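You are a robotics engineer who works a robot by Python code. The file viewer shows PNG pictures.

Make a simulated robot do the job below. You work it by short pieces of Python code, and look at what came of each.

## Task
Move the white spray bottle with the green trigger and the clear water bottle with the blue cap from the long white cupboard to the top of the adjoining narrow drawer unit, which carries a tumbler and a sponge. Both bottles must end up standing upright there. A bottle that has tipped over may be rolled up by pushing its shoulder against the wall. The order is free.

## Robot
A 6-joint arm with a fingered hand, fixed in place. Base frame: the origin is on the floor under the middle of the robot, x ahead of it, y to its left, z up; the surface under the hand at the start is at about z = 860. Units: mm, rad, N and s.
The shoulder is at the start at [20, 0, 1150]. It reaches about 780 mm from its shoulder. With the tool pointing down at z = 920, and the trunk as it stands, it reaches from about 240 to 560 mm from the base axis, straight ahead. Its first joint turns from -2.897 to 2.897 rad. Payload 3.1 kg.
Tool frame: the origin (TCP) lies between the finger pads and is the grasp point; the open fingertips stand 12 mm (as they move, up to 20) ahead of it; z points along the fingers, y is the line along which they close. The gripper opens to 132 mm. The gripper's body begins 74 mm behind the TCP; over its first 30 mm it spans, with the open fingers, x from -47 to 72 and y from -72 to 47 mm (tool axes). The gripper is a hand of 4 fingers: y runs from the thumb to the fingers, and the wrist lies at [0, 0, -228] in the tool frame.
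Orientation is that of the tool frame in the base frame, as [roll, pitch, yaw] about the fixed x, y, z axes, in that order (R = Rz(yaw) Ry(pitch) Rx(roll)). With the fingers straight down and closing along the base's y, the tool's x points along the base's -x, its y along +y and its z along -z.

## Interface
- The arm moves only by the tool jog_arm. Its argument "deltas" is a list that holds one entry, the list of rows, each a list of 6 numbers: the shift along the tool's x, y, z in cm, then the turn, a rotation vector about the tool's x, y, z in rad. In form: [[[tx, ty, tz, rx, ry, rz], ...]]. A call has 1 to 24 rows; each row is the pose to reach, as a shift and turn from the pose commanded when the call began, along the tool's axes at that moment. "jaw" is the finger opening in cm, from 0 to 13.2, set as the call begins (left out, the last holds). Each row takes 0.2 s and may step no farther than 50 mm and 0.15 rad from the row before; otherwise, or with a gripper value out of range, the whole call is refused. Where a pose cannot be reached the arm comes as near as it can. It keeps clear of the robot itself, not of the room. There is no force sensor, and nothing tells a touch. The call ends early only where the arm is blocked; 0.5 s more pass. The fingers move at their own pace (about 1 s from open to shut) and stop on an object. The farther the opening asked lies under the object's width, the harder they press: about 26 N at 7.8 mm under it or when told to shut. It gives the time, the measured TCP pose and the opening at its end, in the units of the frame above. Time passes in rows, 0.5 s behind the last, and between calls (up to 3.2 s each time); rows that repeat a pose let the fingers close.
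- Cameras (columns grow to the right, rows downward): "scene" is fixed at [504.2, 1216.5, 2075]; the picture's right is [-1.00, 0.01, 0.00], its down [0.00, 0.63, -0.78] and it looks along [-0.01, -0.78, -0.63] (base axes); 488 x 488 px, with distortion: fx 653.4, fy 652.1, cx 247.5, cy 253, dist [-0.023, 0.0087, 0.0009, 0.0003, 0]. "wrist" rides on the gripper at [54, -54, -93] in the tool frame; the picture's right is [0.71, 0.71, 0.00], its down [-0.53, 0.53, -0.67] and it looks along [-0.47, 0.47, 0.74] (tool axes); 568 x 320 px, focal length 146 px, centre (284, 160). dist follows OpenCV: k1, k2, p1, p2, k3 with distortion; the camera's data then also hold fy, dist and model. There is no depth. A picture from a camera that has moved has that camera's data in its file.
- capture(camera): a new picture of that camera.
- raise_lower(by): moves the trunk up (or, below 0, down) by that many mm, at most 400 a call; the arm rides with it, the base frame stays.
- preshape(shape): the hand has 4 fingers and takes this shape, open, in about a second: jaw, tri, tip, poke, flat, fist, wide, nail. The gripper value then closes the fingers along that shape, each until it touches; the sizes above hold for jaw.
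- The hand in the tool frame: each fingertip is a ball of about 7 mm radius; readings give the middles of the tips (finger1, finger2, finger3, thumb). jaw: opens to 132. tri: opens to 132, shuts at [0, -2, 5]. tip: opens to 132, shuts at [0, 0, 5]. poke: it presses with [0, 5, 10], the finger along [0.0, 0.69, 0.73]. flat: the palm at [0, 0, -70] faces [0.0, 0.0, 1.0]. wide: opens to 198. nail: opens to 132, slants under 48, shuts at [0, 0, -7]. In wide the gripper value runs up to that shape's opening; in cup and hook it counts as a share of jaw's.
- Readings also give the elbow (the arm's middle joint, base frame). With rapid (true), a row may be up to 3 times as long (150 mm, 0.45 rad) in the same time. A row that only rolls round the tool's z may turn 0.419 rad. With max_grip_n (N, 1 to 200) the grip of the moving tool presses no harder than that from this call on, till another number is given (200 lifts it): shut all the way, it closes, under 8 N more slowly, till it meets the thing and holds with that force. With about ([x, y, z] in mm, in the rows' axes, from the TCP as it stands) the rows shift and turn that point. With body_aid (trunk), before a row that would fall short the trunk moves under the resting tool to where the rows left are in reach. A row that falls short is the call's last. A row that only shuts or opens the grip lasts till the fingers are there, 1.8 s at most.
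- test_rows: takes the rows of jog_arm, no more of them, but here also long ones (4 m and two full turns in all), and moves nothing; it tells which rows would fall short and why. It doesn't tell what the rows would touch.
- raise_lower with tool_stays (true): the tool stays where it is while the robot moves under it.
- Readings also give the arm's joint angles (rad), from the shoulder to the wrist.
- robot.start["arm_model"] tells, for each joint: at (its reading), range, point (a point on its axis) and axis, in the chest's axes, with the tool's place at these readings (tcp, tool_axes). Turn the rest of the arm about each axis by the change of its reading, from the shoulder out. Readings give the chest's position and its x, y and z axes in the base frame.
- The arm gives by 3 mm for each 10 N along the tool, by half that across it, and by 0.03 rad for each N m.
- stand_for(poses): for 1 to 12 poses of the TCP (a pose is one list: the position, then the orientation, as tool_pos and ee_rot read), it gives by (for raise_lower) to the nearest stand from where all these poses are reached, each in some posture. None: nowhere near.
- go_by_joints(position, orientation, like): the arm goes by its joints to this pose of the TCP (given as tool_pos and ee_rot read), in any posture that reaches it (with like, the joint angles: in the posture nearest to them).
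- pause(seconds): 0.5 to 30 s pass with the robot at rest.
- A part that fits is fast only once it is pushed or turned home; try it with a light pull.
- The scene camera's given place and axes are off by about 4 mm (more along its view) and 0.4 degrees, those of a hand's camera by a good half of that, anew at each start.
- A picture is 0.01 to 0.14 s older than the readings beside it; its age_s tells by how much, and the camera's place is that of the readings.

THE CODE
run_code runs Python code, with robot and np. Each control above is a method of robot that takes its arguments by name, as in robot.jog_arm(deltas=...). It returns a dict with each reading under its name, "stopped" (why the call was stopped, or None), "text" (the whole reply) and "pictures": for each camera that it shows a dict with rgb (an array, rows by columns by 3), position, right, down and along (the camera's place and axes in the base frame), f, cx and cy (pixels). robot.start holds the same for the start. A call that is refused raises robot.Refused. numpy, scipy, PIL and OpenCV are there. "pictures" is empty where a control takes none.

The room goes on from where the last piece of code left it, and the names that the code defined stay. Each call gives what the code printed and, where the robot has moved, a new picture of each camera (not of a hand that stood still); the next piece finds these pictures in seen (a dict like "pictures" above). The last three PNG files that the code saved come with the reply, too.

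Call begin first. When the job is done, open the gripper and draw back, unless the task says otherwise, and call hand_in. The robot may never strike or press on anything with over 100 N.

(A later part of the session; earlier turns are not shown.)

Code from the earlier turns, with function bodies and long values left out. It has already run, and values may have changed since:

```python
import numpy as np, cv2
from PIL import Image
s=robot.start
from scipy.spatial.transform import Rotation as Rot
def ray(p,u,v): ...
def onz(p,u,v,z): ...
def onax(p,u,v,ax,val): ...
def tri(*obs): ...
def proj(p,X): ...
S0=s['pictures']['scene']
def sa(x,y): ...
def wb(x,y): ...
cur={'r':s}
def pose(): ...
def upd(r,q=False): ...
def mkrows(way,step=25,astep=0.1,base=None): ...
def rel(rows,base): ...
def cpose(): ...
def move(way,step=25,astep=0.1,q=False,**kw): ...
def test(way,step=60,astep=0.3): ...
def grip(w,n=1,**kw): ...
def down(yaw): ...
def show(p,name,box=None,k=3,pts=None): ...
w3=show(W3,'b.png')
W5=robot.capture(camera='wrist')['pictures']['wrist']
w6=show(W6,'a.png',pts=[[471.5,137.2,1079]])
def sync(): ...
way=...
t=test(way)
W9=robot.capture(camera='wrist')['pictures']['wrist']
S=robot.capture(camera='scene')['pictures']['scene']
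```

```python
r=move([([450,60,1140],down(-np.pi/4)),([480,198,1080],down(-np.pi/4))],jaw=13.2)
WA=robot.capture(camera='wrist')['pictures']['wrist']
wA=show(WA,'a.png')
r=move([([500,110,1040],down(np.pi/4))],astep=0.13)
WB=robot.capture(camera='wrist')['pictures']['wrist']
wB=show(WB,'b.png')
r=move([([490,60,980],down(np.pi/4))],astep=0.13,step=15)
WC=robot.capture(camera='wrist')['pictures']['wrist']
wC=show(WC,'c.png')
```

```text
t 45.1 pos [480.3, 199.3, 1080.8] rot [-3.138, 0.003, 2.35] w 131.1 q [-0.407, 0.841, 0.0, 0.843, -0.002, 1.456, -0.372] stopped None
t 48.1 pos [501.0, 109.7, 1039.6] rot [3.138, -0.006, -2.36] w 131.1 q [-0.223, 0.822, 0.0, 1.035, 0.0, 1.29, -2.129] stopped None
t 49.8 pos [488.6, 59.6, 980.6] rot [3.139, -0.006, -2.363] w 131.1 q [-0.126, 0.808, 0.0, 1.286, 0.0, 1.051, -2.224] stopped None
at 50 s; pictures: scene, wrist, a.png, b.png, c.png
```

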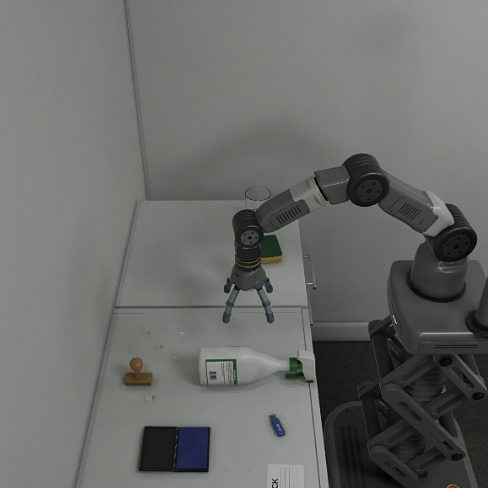

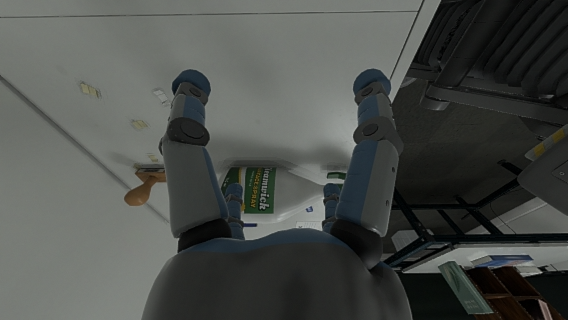

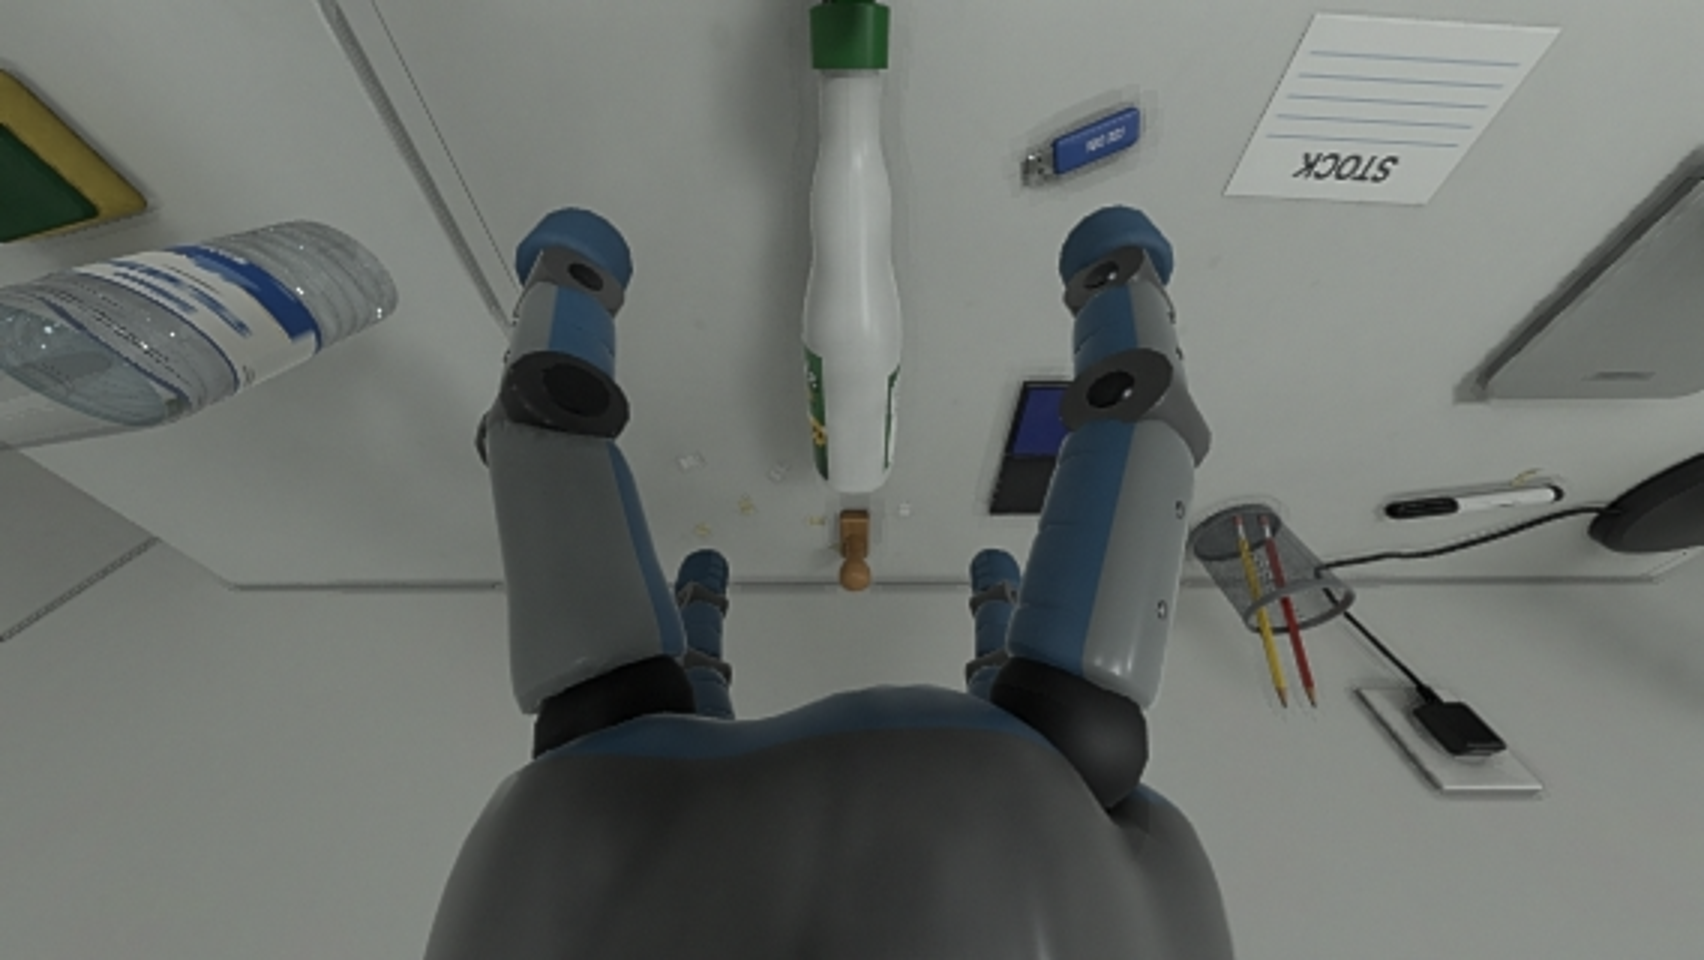

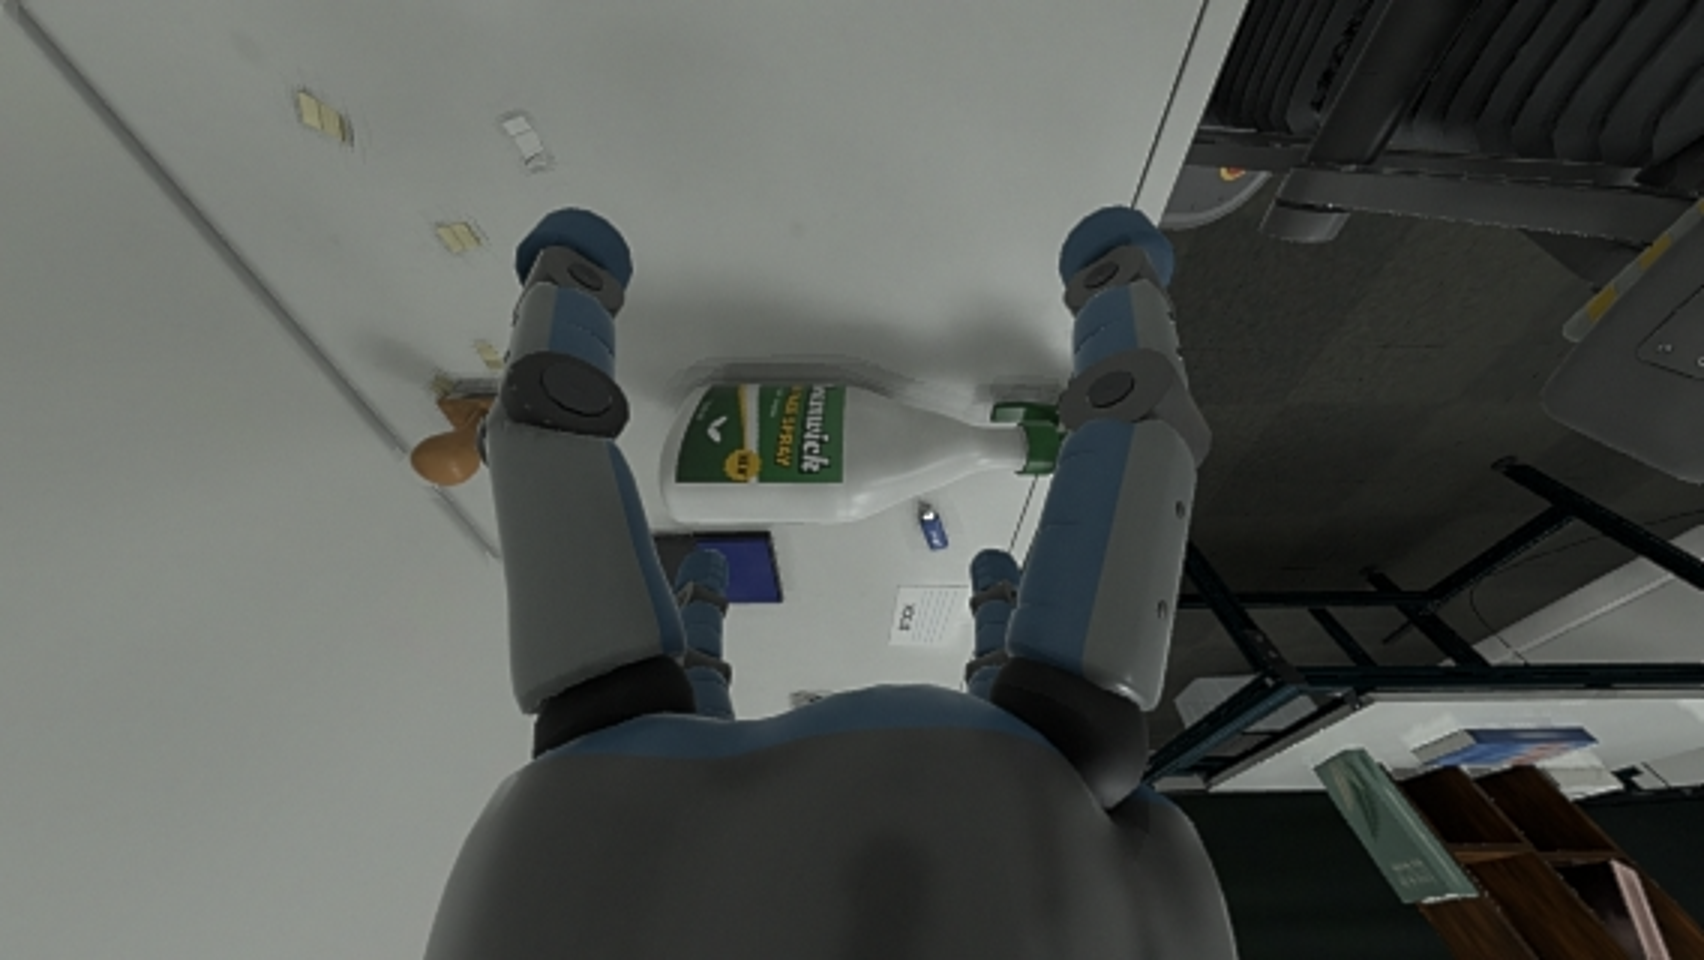

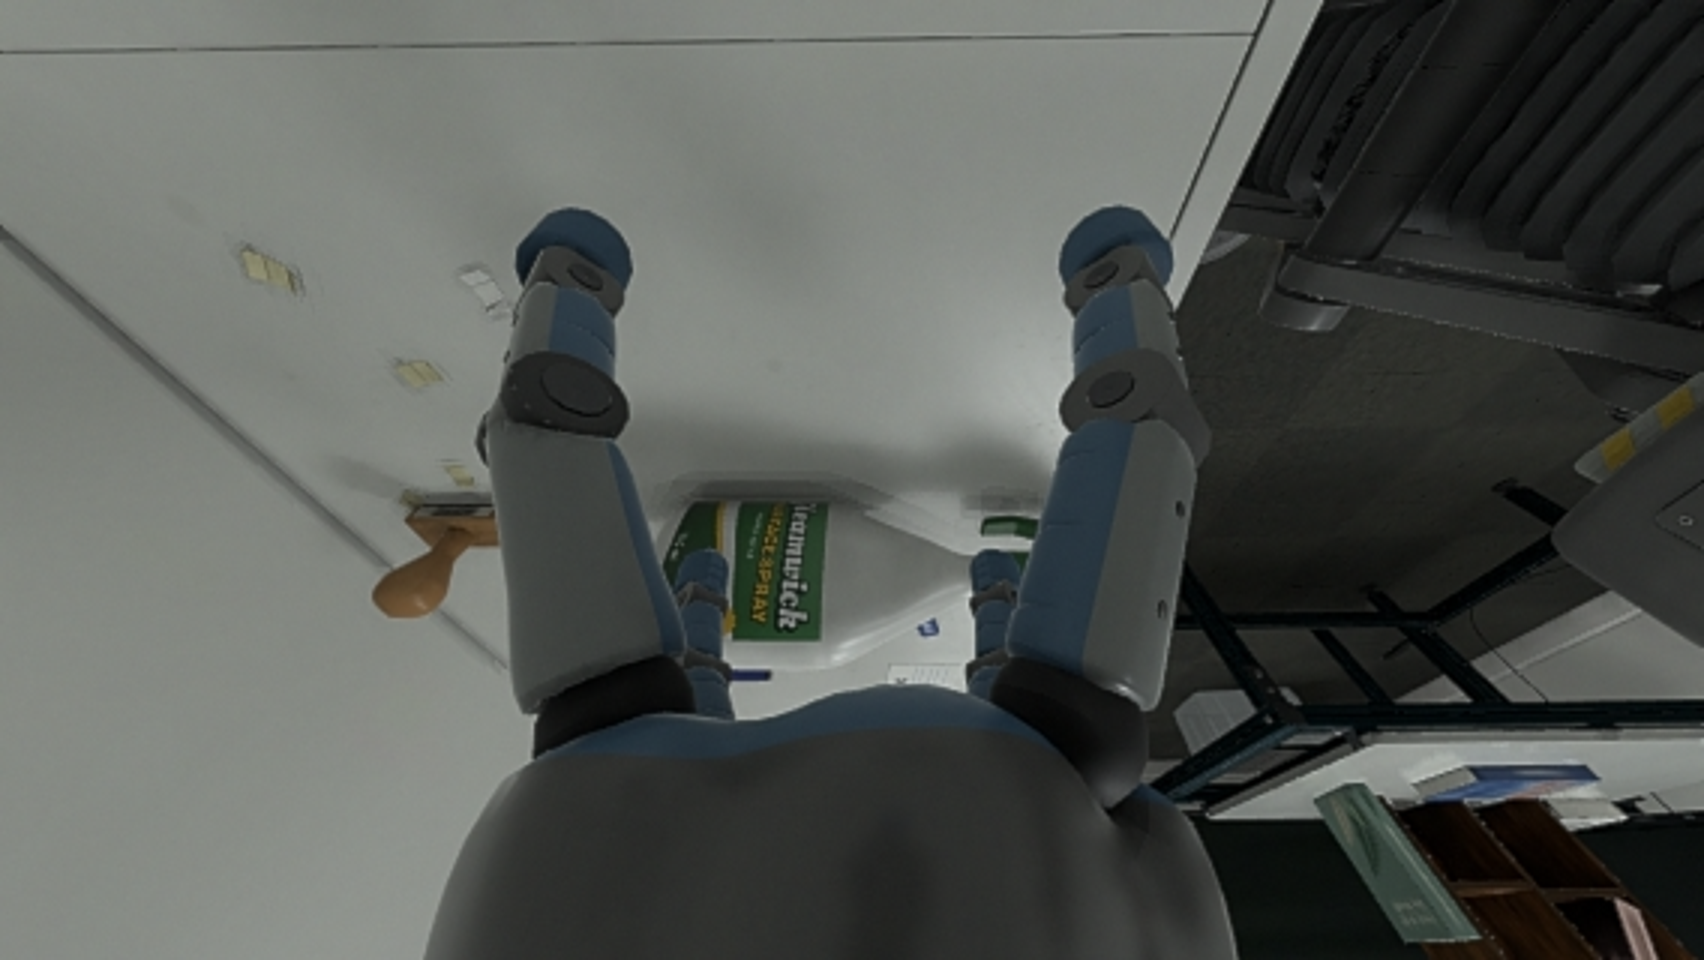

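```python
print('label top near',tri(wA(821,357),wB(842,483),wC(820,640)))
print('label base near',tri(wA(828,480),wB(676,483)))
print('label top far',tri(wA(889,374),w3(1020,203)))
print('paper bits',tri(wB(322,116),wC(268,269),wA(702,528)),tri(wB(458,237),wC(418,373),wA(746,507)),tri(wB(797,229),wC(774,366)))
print('card corner',tri(wA(1226,194),wB(899,586),wC(890,665),w6(1284,206)))
for n,(x,y) in dict(cl=(811,67),cr=(888,67)).items(): print(n,onz(*wA(x,y),922))
for n,(x,y) in dict(l=(803,340),r=(901,340),l2=(812,450),r2=(894,450)).items(): print(n,onz(*wA(x,y),925))
def rect(p,o,ex,ey,w,h,k=3):
    X,Y=np.meshgrid(np.arange(w*k)/k,np.arange(h*k)/k)
    P=np.array(o)+X.reshape(-1,1)*np.array(ex)+Y.reshape(-1,1)*np.array(ey)
    uv=proj(p,P).astype(np.float32).reshape(h*k,w*k,2)
    a=cv2.remap(p['rgb'],uv[...,0],uv[...,1],cv2.INTER_CUBIC)
    b=a.copy()
    for i in range(0,w,20): cv2.line(b,(i*k,0),(i*k,h*k),(255,255,0),1)
    for j in range(0,h,20): cv2.line(b,(0,j*k),(w*k,j*k),(255,255,0),1)
    return (a*.8+b*.2).astype(np.uint8)
ims=[rect(p,[320,199,1020],[1,0,0],[0,0,-1],320,180) for p in (WB,WC,W5,S0)]
Image.fromarray(np.vstack([np.hstack(ims[:2]),np.hstack(ims[2:])])).save('a.png')
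```

```text
label top near (array([506.769, 182.154, 967.115]), [1.2, 1.3, 0.2])
label base near (array([590.808, 181.671, 966.733]), [1.0, 1.0])
label top far (array([514.559, 218.8  , 969.58 ]), [2.4, 2.4])
paper bits (array([740.991,  41.021, 871.139]), [1.6, 0.9, 0.7]) (array([711.044,  91.074, 869.861]), [1.0, 0.8, 0.4]) (array([530.89 ,  90.878, 864.279]), [0.5, 0.5])
card corner (array([453.814, 420.897, 865.734]), [1.4, 1.3, 1.2, 0.4])
cl [397.463 180.937 922.   ]
cr [397.681 213.211 922.   ]
l [515.316 168.058 925.   ]
r [515.636 226.239 925.   ]
l2 [597.794 167.691 925.   ]
r2 [598.065 226.675 925.   ]
at 50 s; pictures: a.png
```

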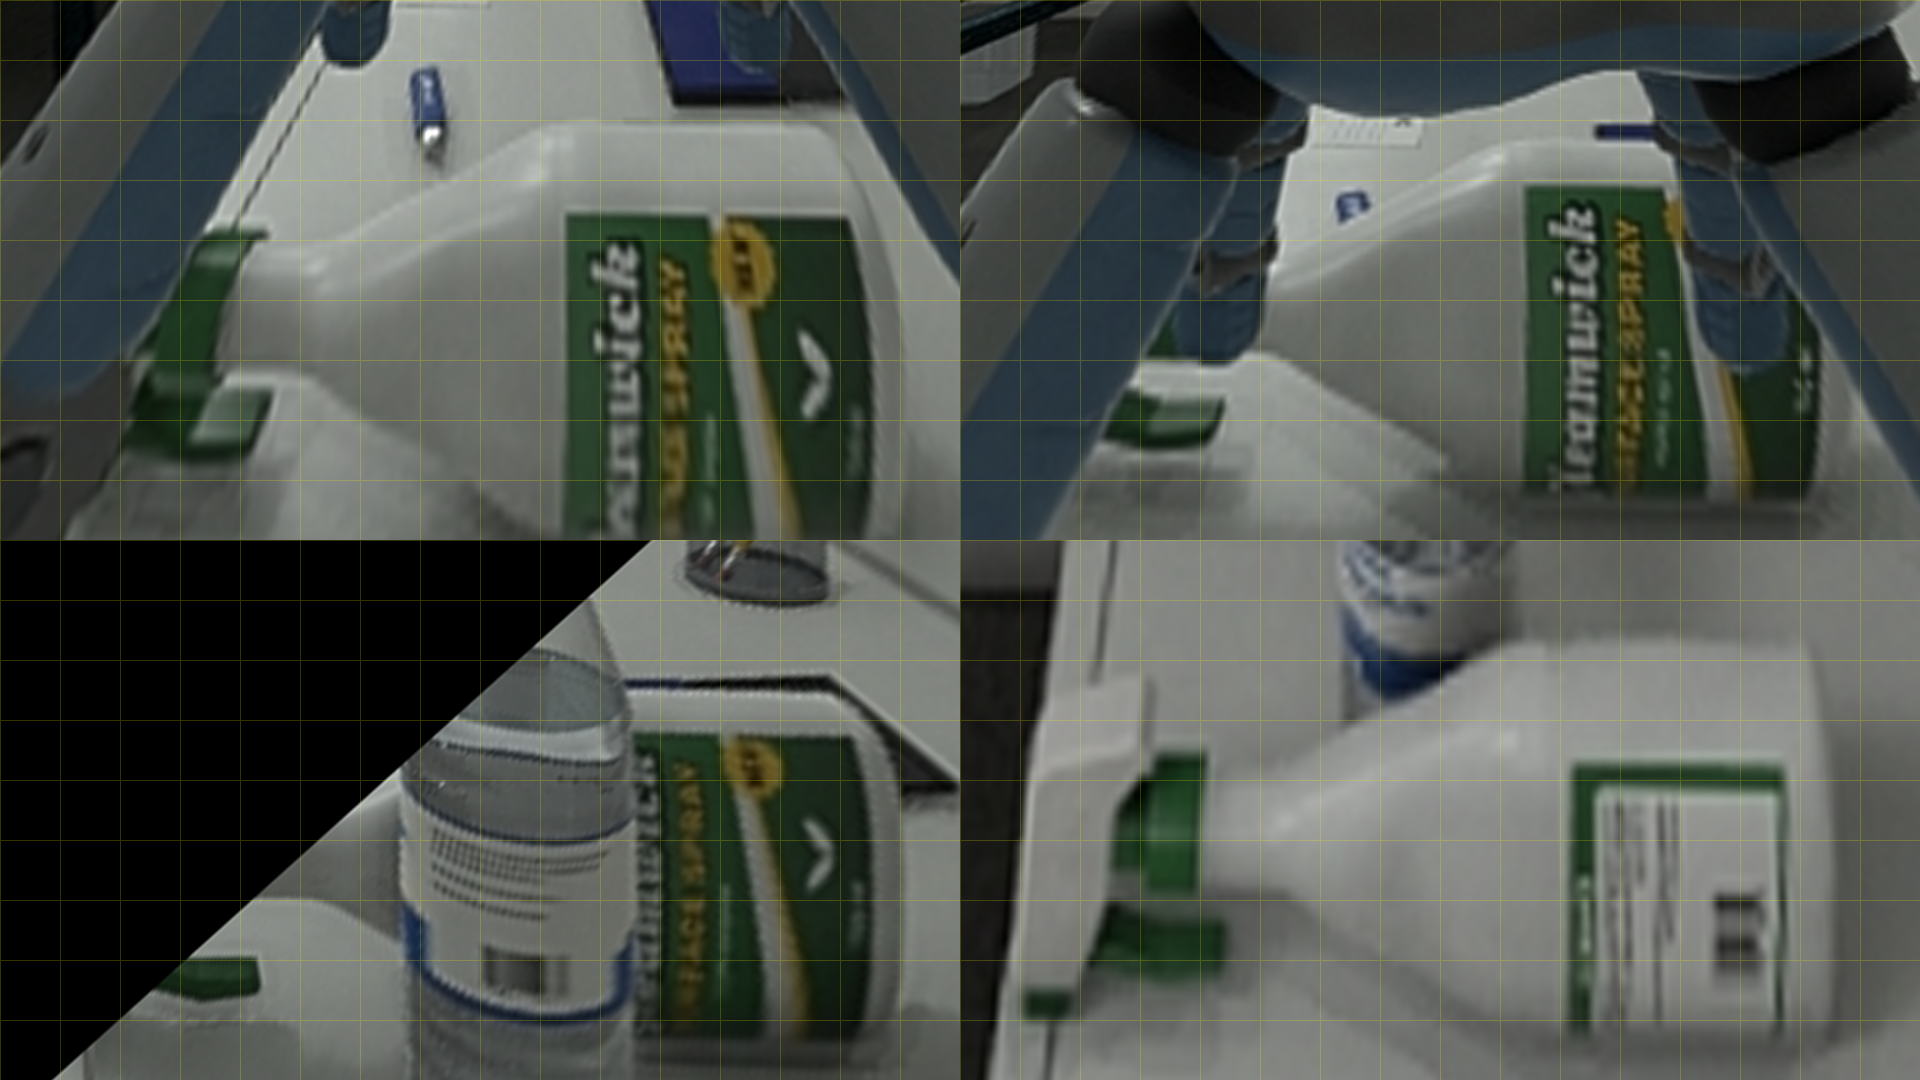

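```python
from scipy.optimize import least_squares
AM=s['arm_model'];J=[0,1,3,4,5,6]
def fk(q,chest=None,pts=False):
    chest=np.array(cur['r']['chest position']) if chest is None else chest
    R=np.eye(3);t=np.zeros(3);P=[]
    for i in range(7):
        p=np.array(AM['point'][i]);P.append(R@p+t+chest)
        if i==2: continue
        Ri=Rot.from_rotvec(np.array(AM['axis'][i])/np.linalg.norm(AM['axis'][i])*(q[i]-AM['at'][i])).as_matrix()
        t=R@(p-Ri@p)+t;R=R@Ri
    out=R@np.array(AM['tcp'])+t+chest,Rot.from_matrix(R@np.array(AM['tool_axes']).T)
    return (out+(P,)) if pts else out
def ik(p,R,q0):
    def f(x):
        q=np.insert(x,2,0);a,b=fk(q);return np.r_[(a-p)/200,(R.inv()*b).as_rotvec()]
    o=least_squares(f,np.delete(np.array(q0,float),2));return np.insert(o.x,2,0),np.linalg.norm(o.fun)
print(fk(cur['r']['joint angles'])[0],pose()[0])
T=np.radians(25)
def handR(a,n,side):
    a=np.array(a,float);n=np.array(n,float)
    z=np.cos(T)*n-np.sin(T)*a;c=side*np.cross(a,n)   # c: camera side = (x-y)/sqrt2
    d=np.cross(z,c)                                   # (x+y)/sqrt2
    return Rot.from_matrix(np.array([(c+d)/2**.5,(d-c)/2**.5,z]).T)
def Rup(phi,side): return handR([0,0,1],[np.cos(phi),np.sin(phi),0],side)
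for side in (1,-1):
    Rg=handR([-1,0,0],[0,0,-1],side)
    print('side',side,'cam dir',Rg.apply([.707,-.707,0]))
    q=np.array(cur['r']['joint angles']);q[6]=-2.1 if side==1 else 1.0
    q,e=ik([545,198,920],Rg,q);print('grasp',q,e)
    q,e=ik([520,150,1150],Rg,q);print('lift',q,e)
    for sg in (1,-1):
        R1=Rg*Rot.from_rotvec([0,0,sg*np.pi]);q1=q.copy();q1[6]-=sg*np.pi*-1
        q1,e=ik([520,150,1150],R1,q1);print(' rolled',sg,q1,e)
        way=[([600,60,1200],Rup(0.15,side)),([604,-336,1200],Rup(-0.17,side)),([604,-336,922],Rup(-0.17,side))]
        rows=mkrows(way,60,0.2,(np.array([520,150,1150.]),R1))
        for p,R in rows:
            q1,e=ik(p,R,q1)
            if sg==side: print('   ',p,q1,round(e,3))
```

```text
[489.206  60.026 982.181] [488.6  59.6 980.6]
side 1 cam dir [-0. -1. -0.]
grasp [-0.433  0.968  0.     1.32  -0.39   0.486 -1.612] 1.675135530059594e-10
lift [-0.356  0.487  0.     1.284 -0.181  0.966 -1.928] 1.6864117328734445e-13
 rolled 1 [-0.356  0.488  0.     1.283 -0.18   0.967  1.213] 5.557903035250922e-14
    [ 540.   127.5 1162.5] [-0.301  0.4    0.     1.447 -0.219  0.712  1.175] 0.0
    [ 560.  105. 1175.] [-0.234  0.344  0.     1.579 -0.24   0.451  1.124] 0.0
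    [ 580.    82.5 1187.5] [-0.159  0.323  0.     1.678 -0.175  0.185  0.99 ] 0.0
    [ 600.   60. 1200.] [-0.077  0.341  0.     1.736 -0.774 -0.095  1.525] 0.0
    [ 600.571    3.429 1200.   ] [ 0.049  0.336  0.     1.743 -1.127 -0.153  1.841] 0.0
    [ 601.143  -53.143 1200.   ] [ 0.173  0.353  0.     1.717 -1.331 -0.216  2.011] 0.0
    [ 601.714 -109.714 1200.   ] [ 0.292  0.391  0.     1.66  -1.485 -0.276  2.133] 0.0
    [ 602.286 -166.286 1200.   ] [ 0.403  0.449  0.     1.569 -1.62  -0.334  2.244] 0.0
    [ 602.857 -222.857 1200.   ] [ 0.503  0.528  0.     1.443 -1.753 -0.389  2.363] 0.0
    [ 603.429 -279.429 1200.   ] [ 0.592  0.629  0.     1.273 -1.895 -0.445  2.501] 0.0
    [ 604. -336. 1200.] [ 0.671  0.762  0.     1.04  -2.057 -0.514  2.673] 0.0
    [ 604.  -336.  1144.4] [ 0.671  0.813  0.     1.156 -1.758 -0.458  2.335] 0.0
    [ 604.  -336.  1088.8] [ 0.671  0.897  0.     1.213 -1.468 -0.453  2.013] 0.0
    [ 604.  -336.  1033.2] [ 0.671  1.008  0.     1.22  -1.238 -0.478  1.756] 0.0
    [ 604.  -336.   977.6] [ 0.671  1.143  0.     1.176 -1.084 -0.515  1.58 ] 0.0
    [ 604. -336.  922.] [ 0.672  1.302  0.     1.076 -0.996 -0.545  1.479] 0.0
 rolled -1 [-0.356  0.488  0.     1.283 -0.18   0.967 -5.07 ] 4.1208082784928636e-14
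side -1 cam dir [0. 1. 0.]
grasp [-0.432  0.968  0.     1.319 -0.389  0.487  1.529] 2.6644095241146093e-10
lift [-0.356  0.488  0.     1.283 -0.18   0.967  1.213] 1.6670788090529979e-13
 rolled 1 [-0.356  0.487  0.     1.284 -0.181  0.966  4.355] 3.5907265351498814e-14
 rolled -1 [-0.356  0.487  0.     1.284 -0.181  0.966 -1.928] 4.318021401671922e-14
    [ 540.   127.5 1162.5] [-0.301  0.399  0.     1.447 -0.22   0.712 -1.966] 0.0
    [ 560.  105. 1175.] [-0.235  0.343  0.     1.58  -0.24   0.451 -2.017] 0.0
    [ 580.    82.5 1187.5] [-0.159  0.323  0.     1.678 -0.175  0.185 -2.15 ] 0.0
    [ 600.   60. 1200.] [-0.077  0.341  0.     1.737 -0.77  -0.095 -1.621] 0.0
    [ 600.571    3.429 1200.   ] [ 0.049  0.336  0.     1.743 -1.124 -0.154 -1.303] 0.0
    [ 601.143  -53.143 1200.   ] [ 0.173  0.353  0.     1.718 -1.329 -0.216 -1.133] 0.0
    [ 601.714 -109.714 1200.   ] [ 0.292  0.391  0.     1.66  -1.483 -0.276 -1.01 ] 0.0
    [ 602.286 -166.286 1200.   ] [ 0.403  0.449  0.     1.57  -1.618 -0.334 -0.899] 0.0
    [ 602.857 -222.857 1200.   ] [ 0.503  0.528  0.     1.444 -1.752 -0.388 -0.78 ] 0.0
    [ 603.429 -279.429 1200.   ] [ 0.592  0.629  0.     1.274 -1.894 -0.445 -0.642] 0.0
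    [ 604. -336. 1200.] [ 0.671  0.762  0.     1.041 -2.056 -0.514 -0.469] 0.0
    [ 604.  -336.  1144.4] [ 0.671  0.813  0.     1.157 -1.757 -0.458 -0.807] 0.0
    [ 604.  -336.  1088.8] [ 0.671  0.897  0.     1.214 -1.467 -0.453 -1.13 ] 0.0
    [ 604.  -336.  1033.2] [ 0.671  1.008  0.     1.22  -1.237 -0.479 -1.387] 0.0
    [ 604.  -336.   977.6] [ 0.671  1.143  0.     1.176 -1.083 -0.515 -1.562] 0.0
    [ 604. -336.  922.] [ 0.672  1.302  0.     1.077 -0.996 -0.545 -1.663] 0.0
at 50 s; pictures: none, as the robot has not moved
```

```python
Rg=handR([-1,0,0],[0,0,-1],1);zt=Rg.apply([0,0,1]);G=np.array([545,198,920.])
sync()
way=[([490,80,1050],down(np.pi/4)),(G-140*zt,Rg),(G-90*zt,Rg)]
t=test(way+[(G,Rg)])
if t['text'].startswith('every'):
    r=move(way,step=18,astep=0.08)
print(G-90*zt,Rg.as_euler('xyz'))
WD=robot.capture(camera='wrist')['pictures']['wrist']
def bpts(c,a,n):
    c=np.array(c,float);a=np.array(a,float);n=np.array(n,float);l=np.cross(a,n);P=[]
    for h in (0,98):
        for th in np.linspace(0,2*np.pi,40,endpoint=False):
            e=2/2.4
            P.append(c+h*a+55*np.sign(np.cos(th))*abs(np.cos(th))**e*n+28.5*np.sign(np.sin(th))*abs(np.sin(th))**e*l)
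    for th in np.linspace(0,2*np.pi,20,endpoint=False): P.append(c+205*a+16*np.cos(th)*n+16*np.sin(th)*l)
    return np.array(P)
B0=bpts([603,198,919],[-1,0,0],[0,0,-1])
wD=show(WD,'a.png',pts=B0)
wA=show(WA,'b.png',box=(200,0,370,200),k=5,pts=B0)
wB=show(WB,'c.png',box=(190,90,390,210),k=6,pts=B0)
```

```text
every row is in reach
fingertips at the last pose, as now bent (base frame): [[502.0, 148.0, 893.0], [501.0, 251.0, 894.0], [595.0, 251.0, 938.0], [595.0, 148.0, 937.0]]
t 53.1 pos [509.0, 200.0, 1002.0] rot [-2.824, 0.302, -2.307] w 131.1 q [-0.466, 0.684, 0.0, 1.517, -0.353, 0.572, -1.628] stopped None
[ 506.964  198.    1001.568] [-2.823  0.303 -2.307]
at 53 s; pictures: scene, wrist, a.png, b.png, c.png
```

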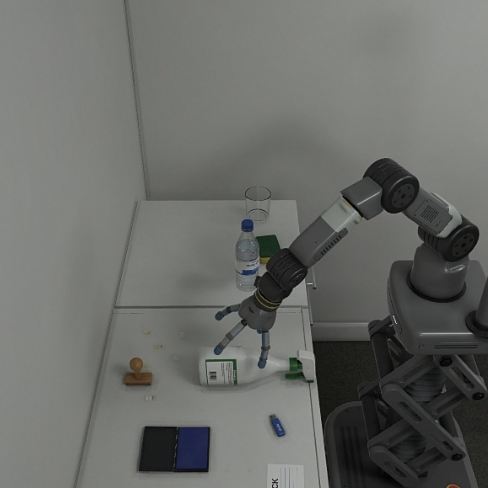

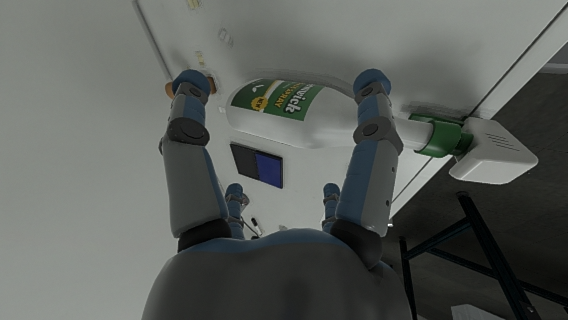

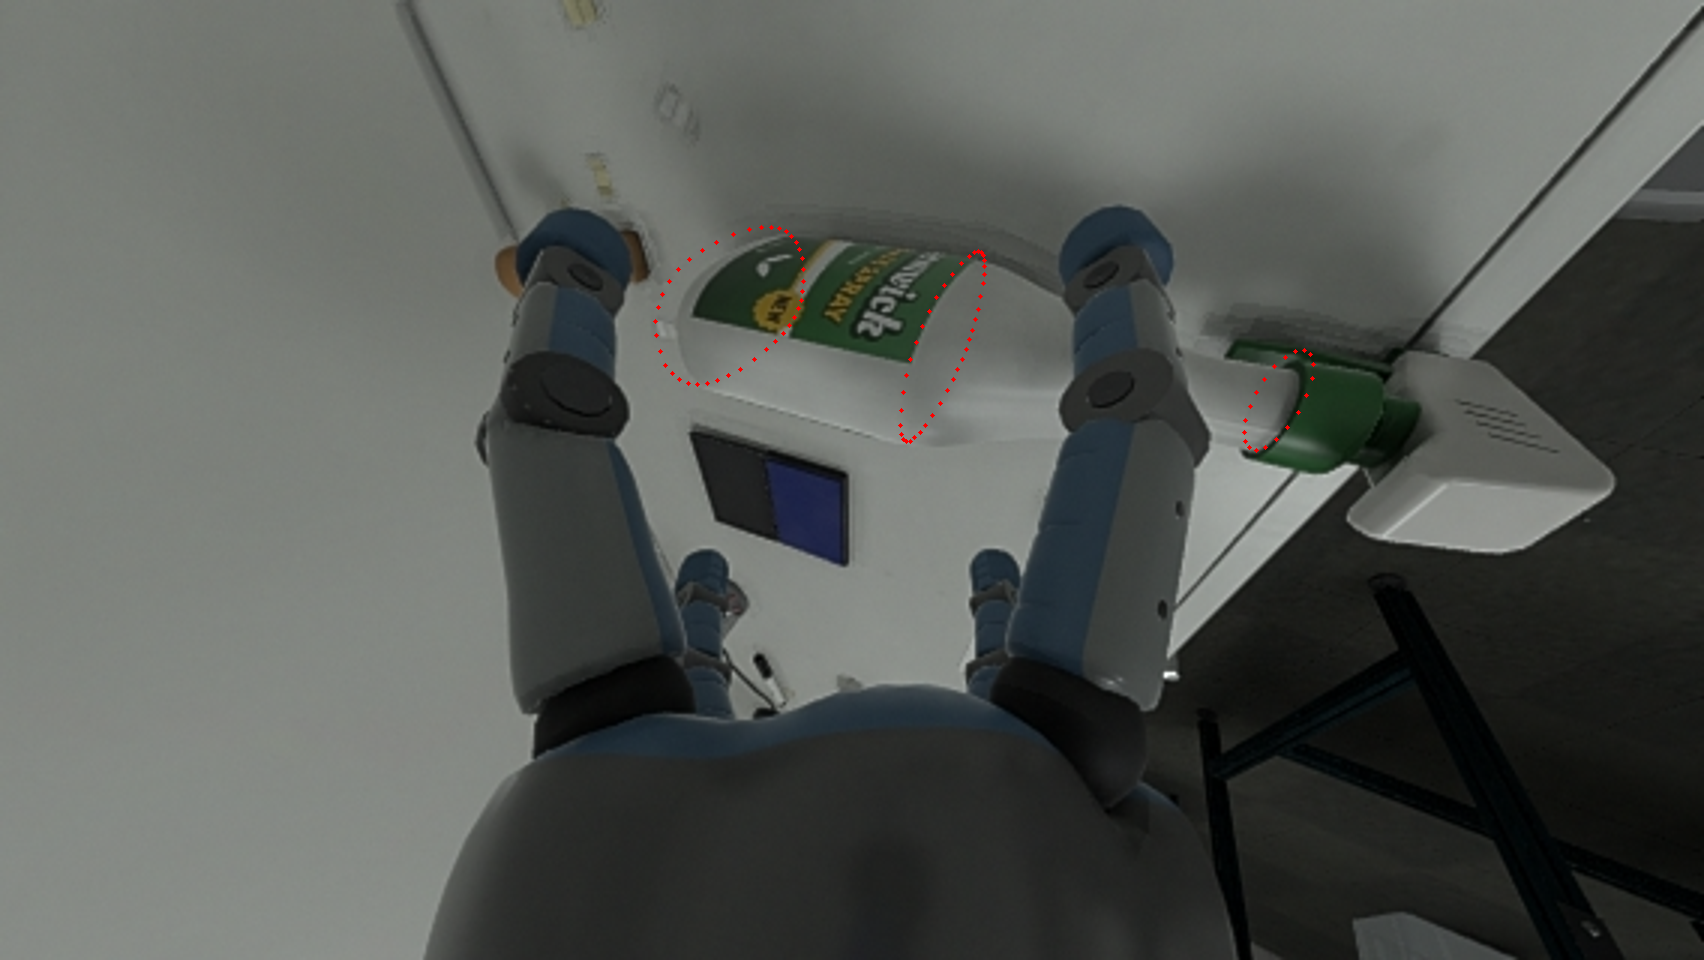

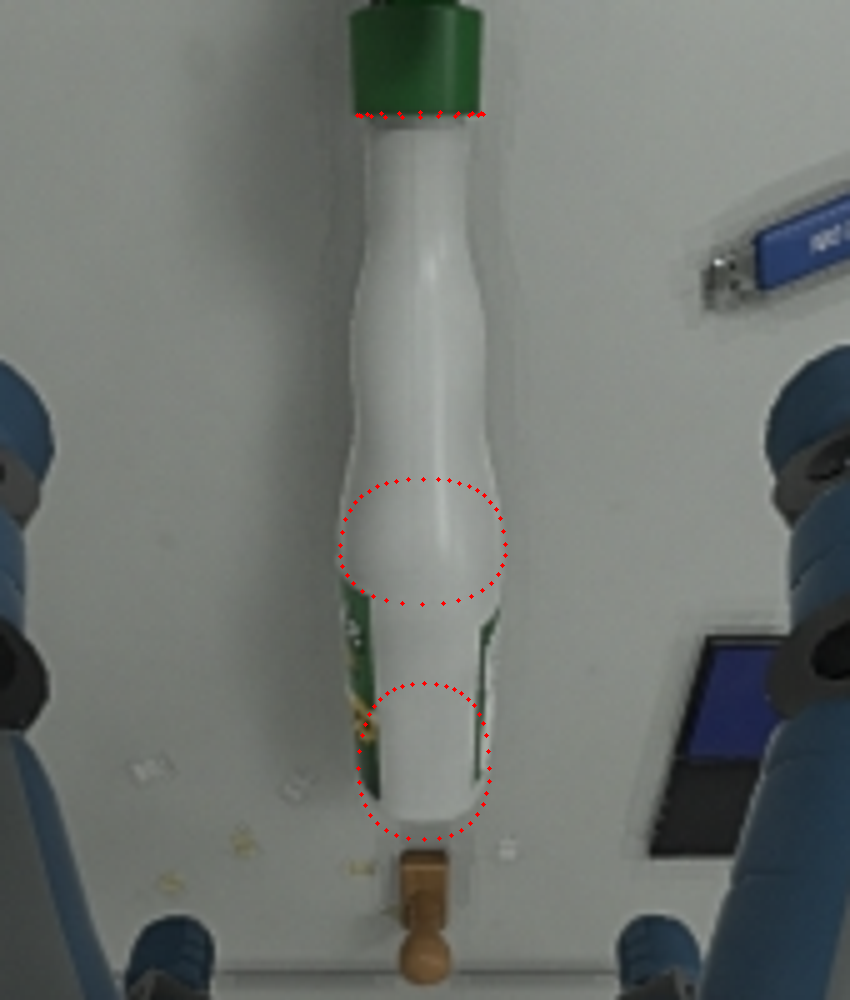

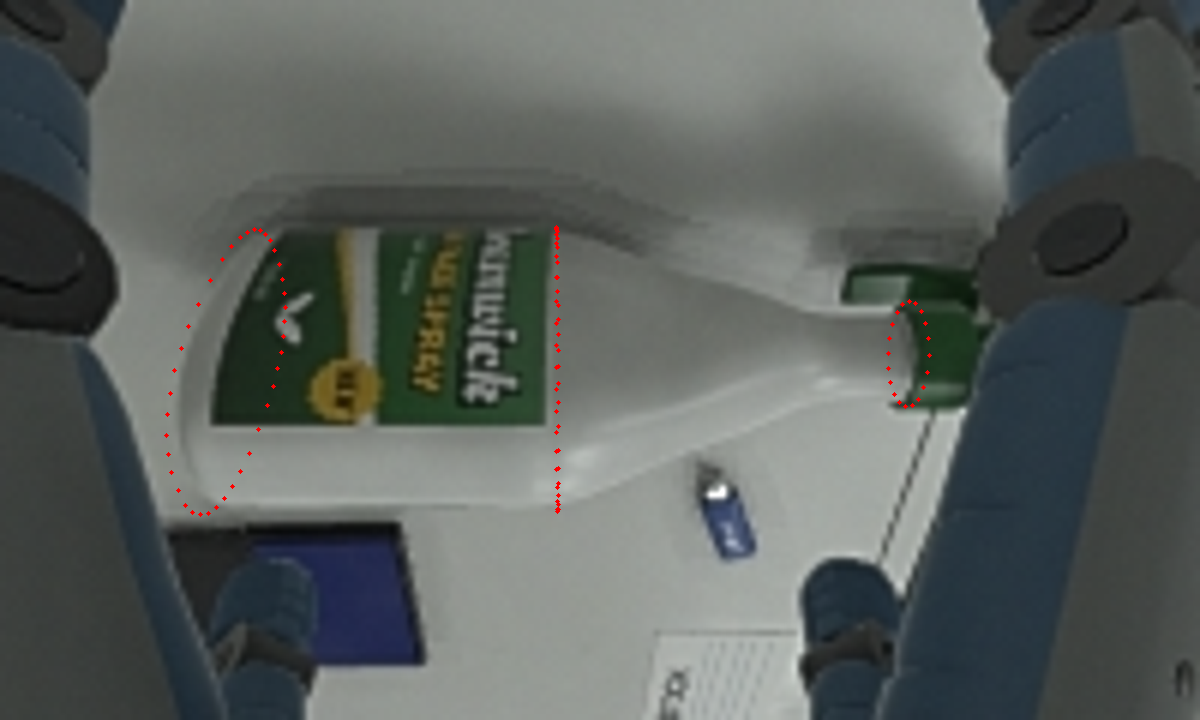

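```python
G=np.array([541,197.3,922.])
sync()
r=move([(G-45*zt,Rg)],step=10)
print(G-45*zt)
WE=robot.capture(camera='wrist')['pictures']['wrist']
wE=show(WE,'a.png',pts=bpts([601,197.3,918],[-1,0,0],[0,0,-1]))
r=move([(G-12*zt,Rg)],step=7)
print(G-12*zt)
WF=robot.capture(camera='wrist')['pictures']['wrist']
wF=show(WF,'b.png',pts=bpts([601,197.3,918],[-1,0,0],[0,0,-1]))
S=robot.capture(camera='scene')['pictures']['scene']
s7=show(S,'c.png',box=(180,290,330,410),k=7)
```

```text
t 54.5 pos [521.1, 197.1, 962.1] rot [-2.823, 0.306, -2.307] w 131.1 q [-0.45, 0.792, 0.0, 1.478, -0.387, 0.501, -1.599] stopped None
[521.982 197.3   962.784]
t 56.0 pos [534.8, 195.8, 931.5] rot [-2.825, 0.306, -2.304] w 131.1 q [-0.436, 0.899, 0.0, 1.4, -0.398, 0.473, -1.599] stopped None
[535.929 197.3   932.876]
at 56 s; pictures: scene, wrist, a.png, b.png, c.png
```

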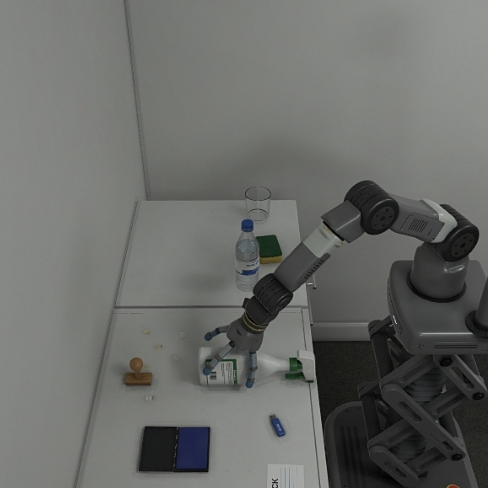

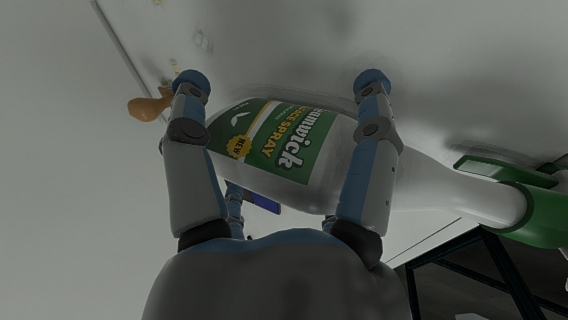

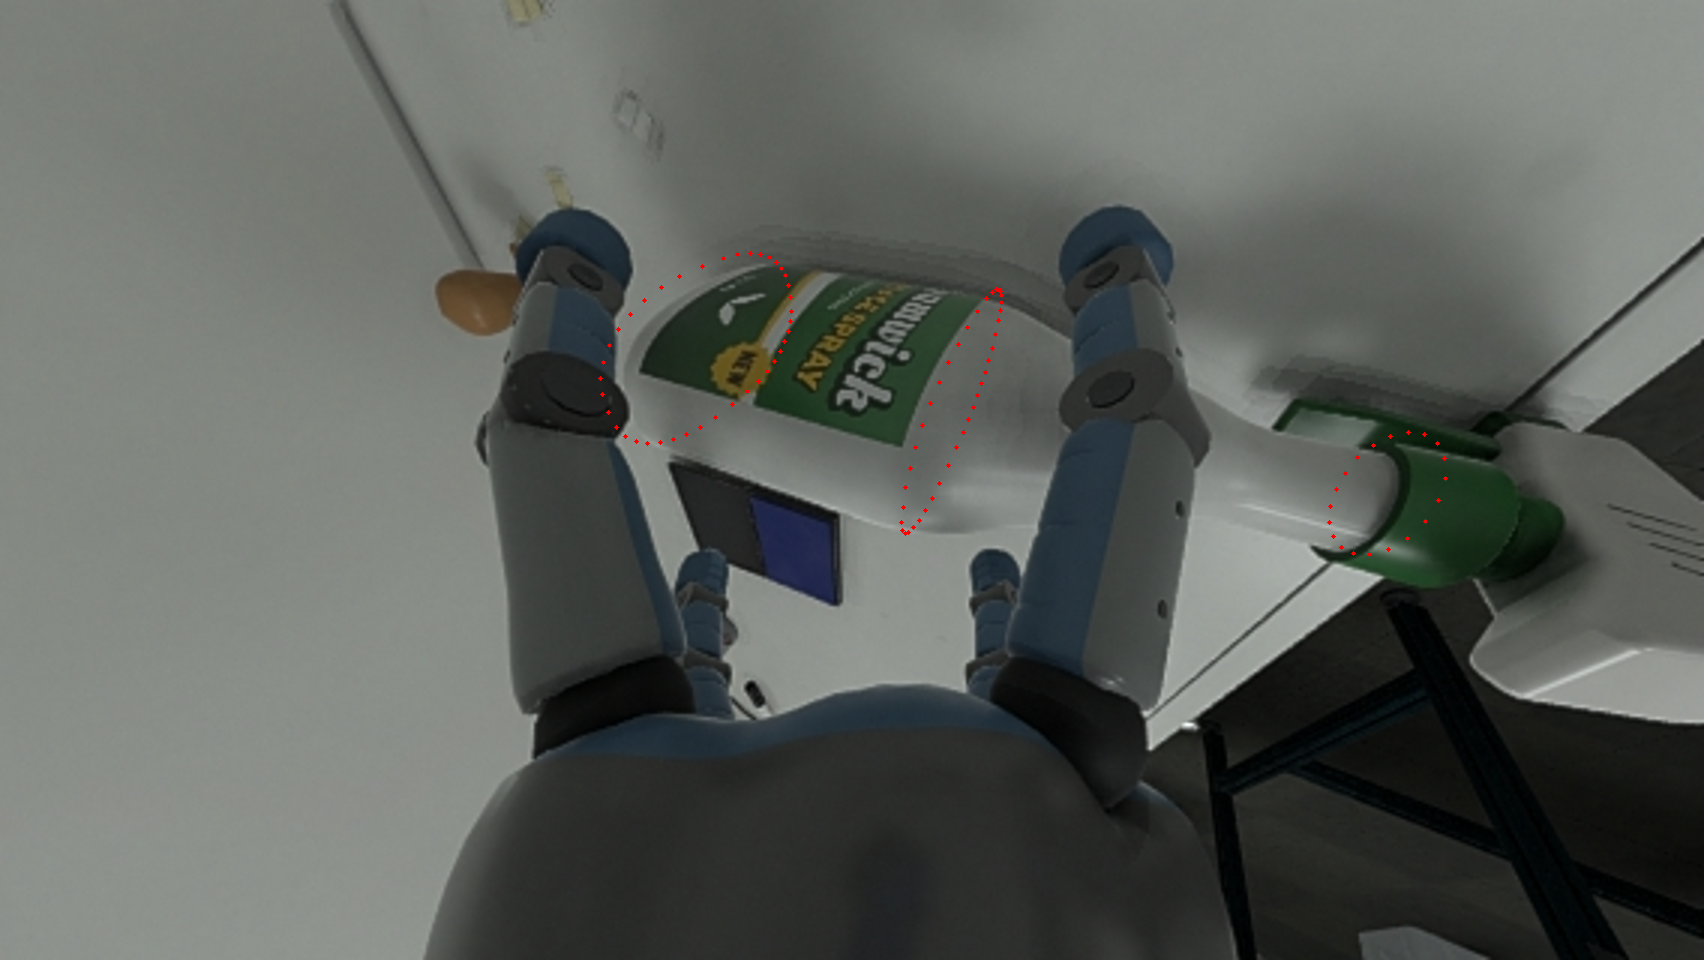

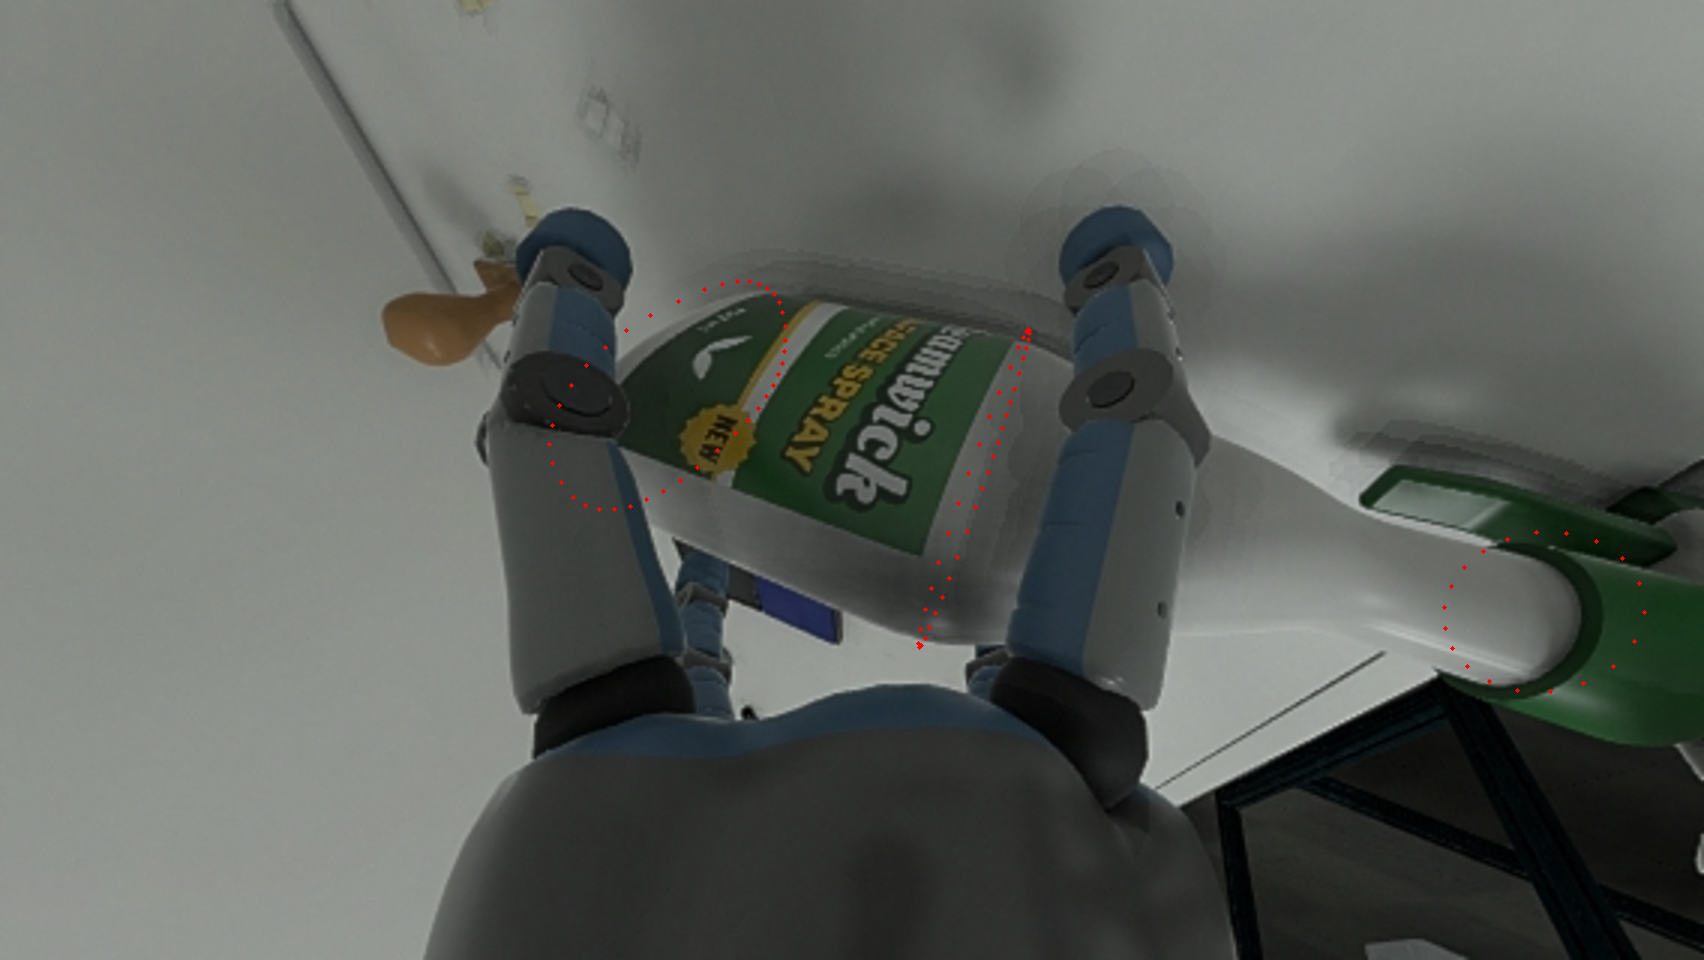

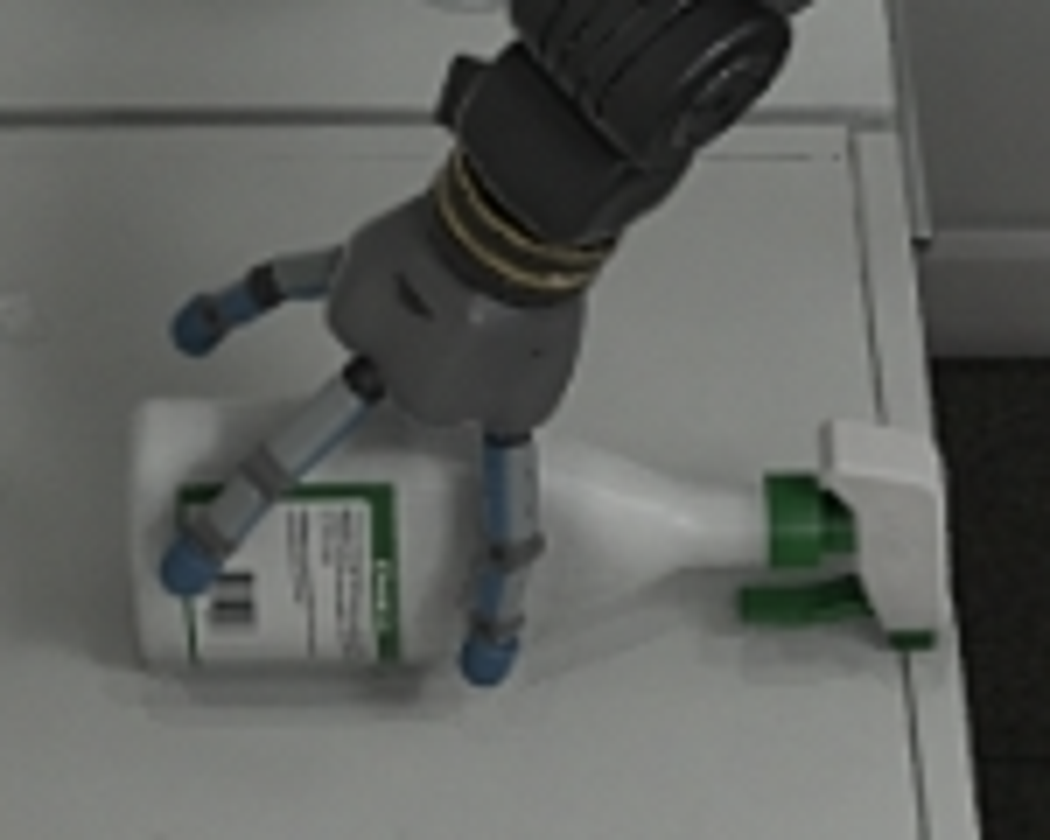

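```python
r=move([(G+np.array([1,1.2,1.0]),Rg)],step=5)
r=grip(100,3)
WE=robot.capture(camera='wrist')['pictures']['wrist']
wE=show(WE,'a.png',pts=bpts([601,197.3,918],[-1,0,0],[0,0,-1]))
r=grip(88,3)
r=grip(60,5)
Pg,Rgm=pose()
WF=robot.capture(camera='wrist')['pictures']['wrist']
wF=show(WF,'b.png',pts=bpts([601,197.3,918],[-1,0,0],[0,0,-1]))
S=robot.capture(camera='scene')['pictures']['scene']
s7=show(S,'c.png',box=(180,290,330,410),k=7)
```

```text
t 56.8 pos [542.4, 197.1, 923.0] rot [-2.826, 0.303, -2.306] w 131.1 q [-0.433, 0.942, 0.0, 1.351, -0.391, 0.476, -1.609] stopped None
t 58.6 pos [542.2, 197.2, 922.9] rot [-2.824, 0.306, -2.306] w 99.7 q [-0.433, 0.942, 0.0, 1.353, -0.393, 0.475, -1.607] stopped None
[[56.4, 0.2, 6.0], [-0.3, 56.9, 4.3], [-56.8, 0.1, 4.4], [0.3, -56.7, 4.7]]
t 60.3 pos [542.2, 197.3, 922.9] rot [-2.824, 0.306, -2.306] w 88.5 q [-0.433, 0.942, 0.0, 1.353, -0.393, 0.475, -1.607] stopped None
[[51.0, 0.5, 5.5], [-0.3, 50.8, 5.3], [-50.4, 0.2, 5.8], [0.4, -51.4, 5.7]]
t 61.9 pos [542.4, 197.2, 923.0] rot [-2.82, 0.306, -2.305] w 74.0 q [-0.433, 0.941, 0.0, 1.356, -0.401, 0.469, -1.599] stopped None
[[42.9, 0.3, 5.1], [0.1, 45.3, 4.2], [-44.8, 0.0, 4.7], [0.5, -43.9, 4.9]]
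at 62 s; pictures: scene, wrist, a.png, b.png, c.png
```

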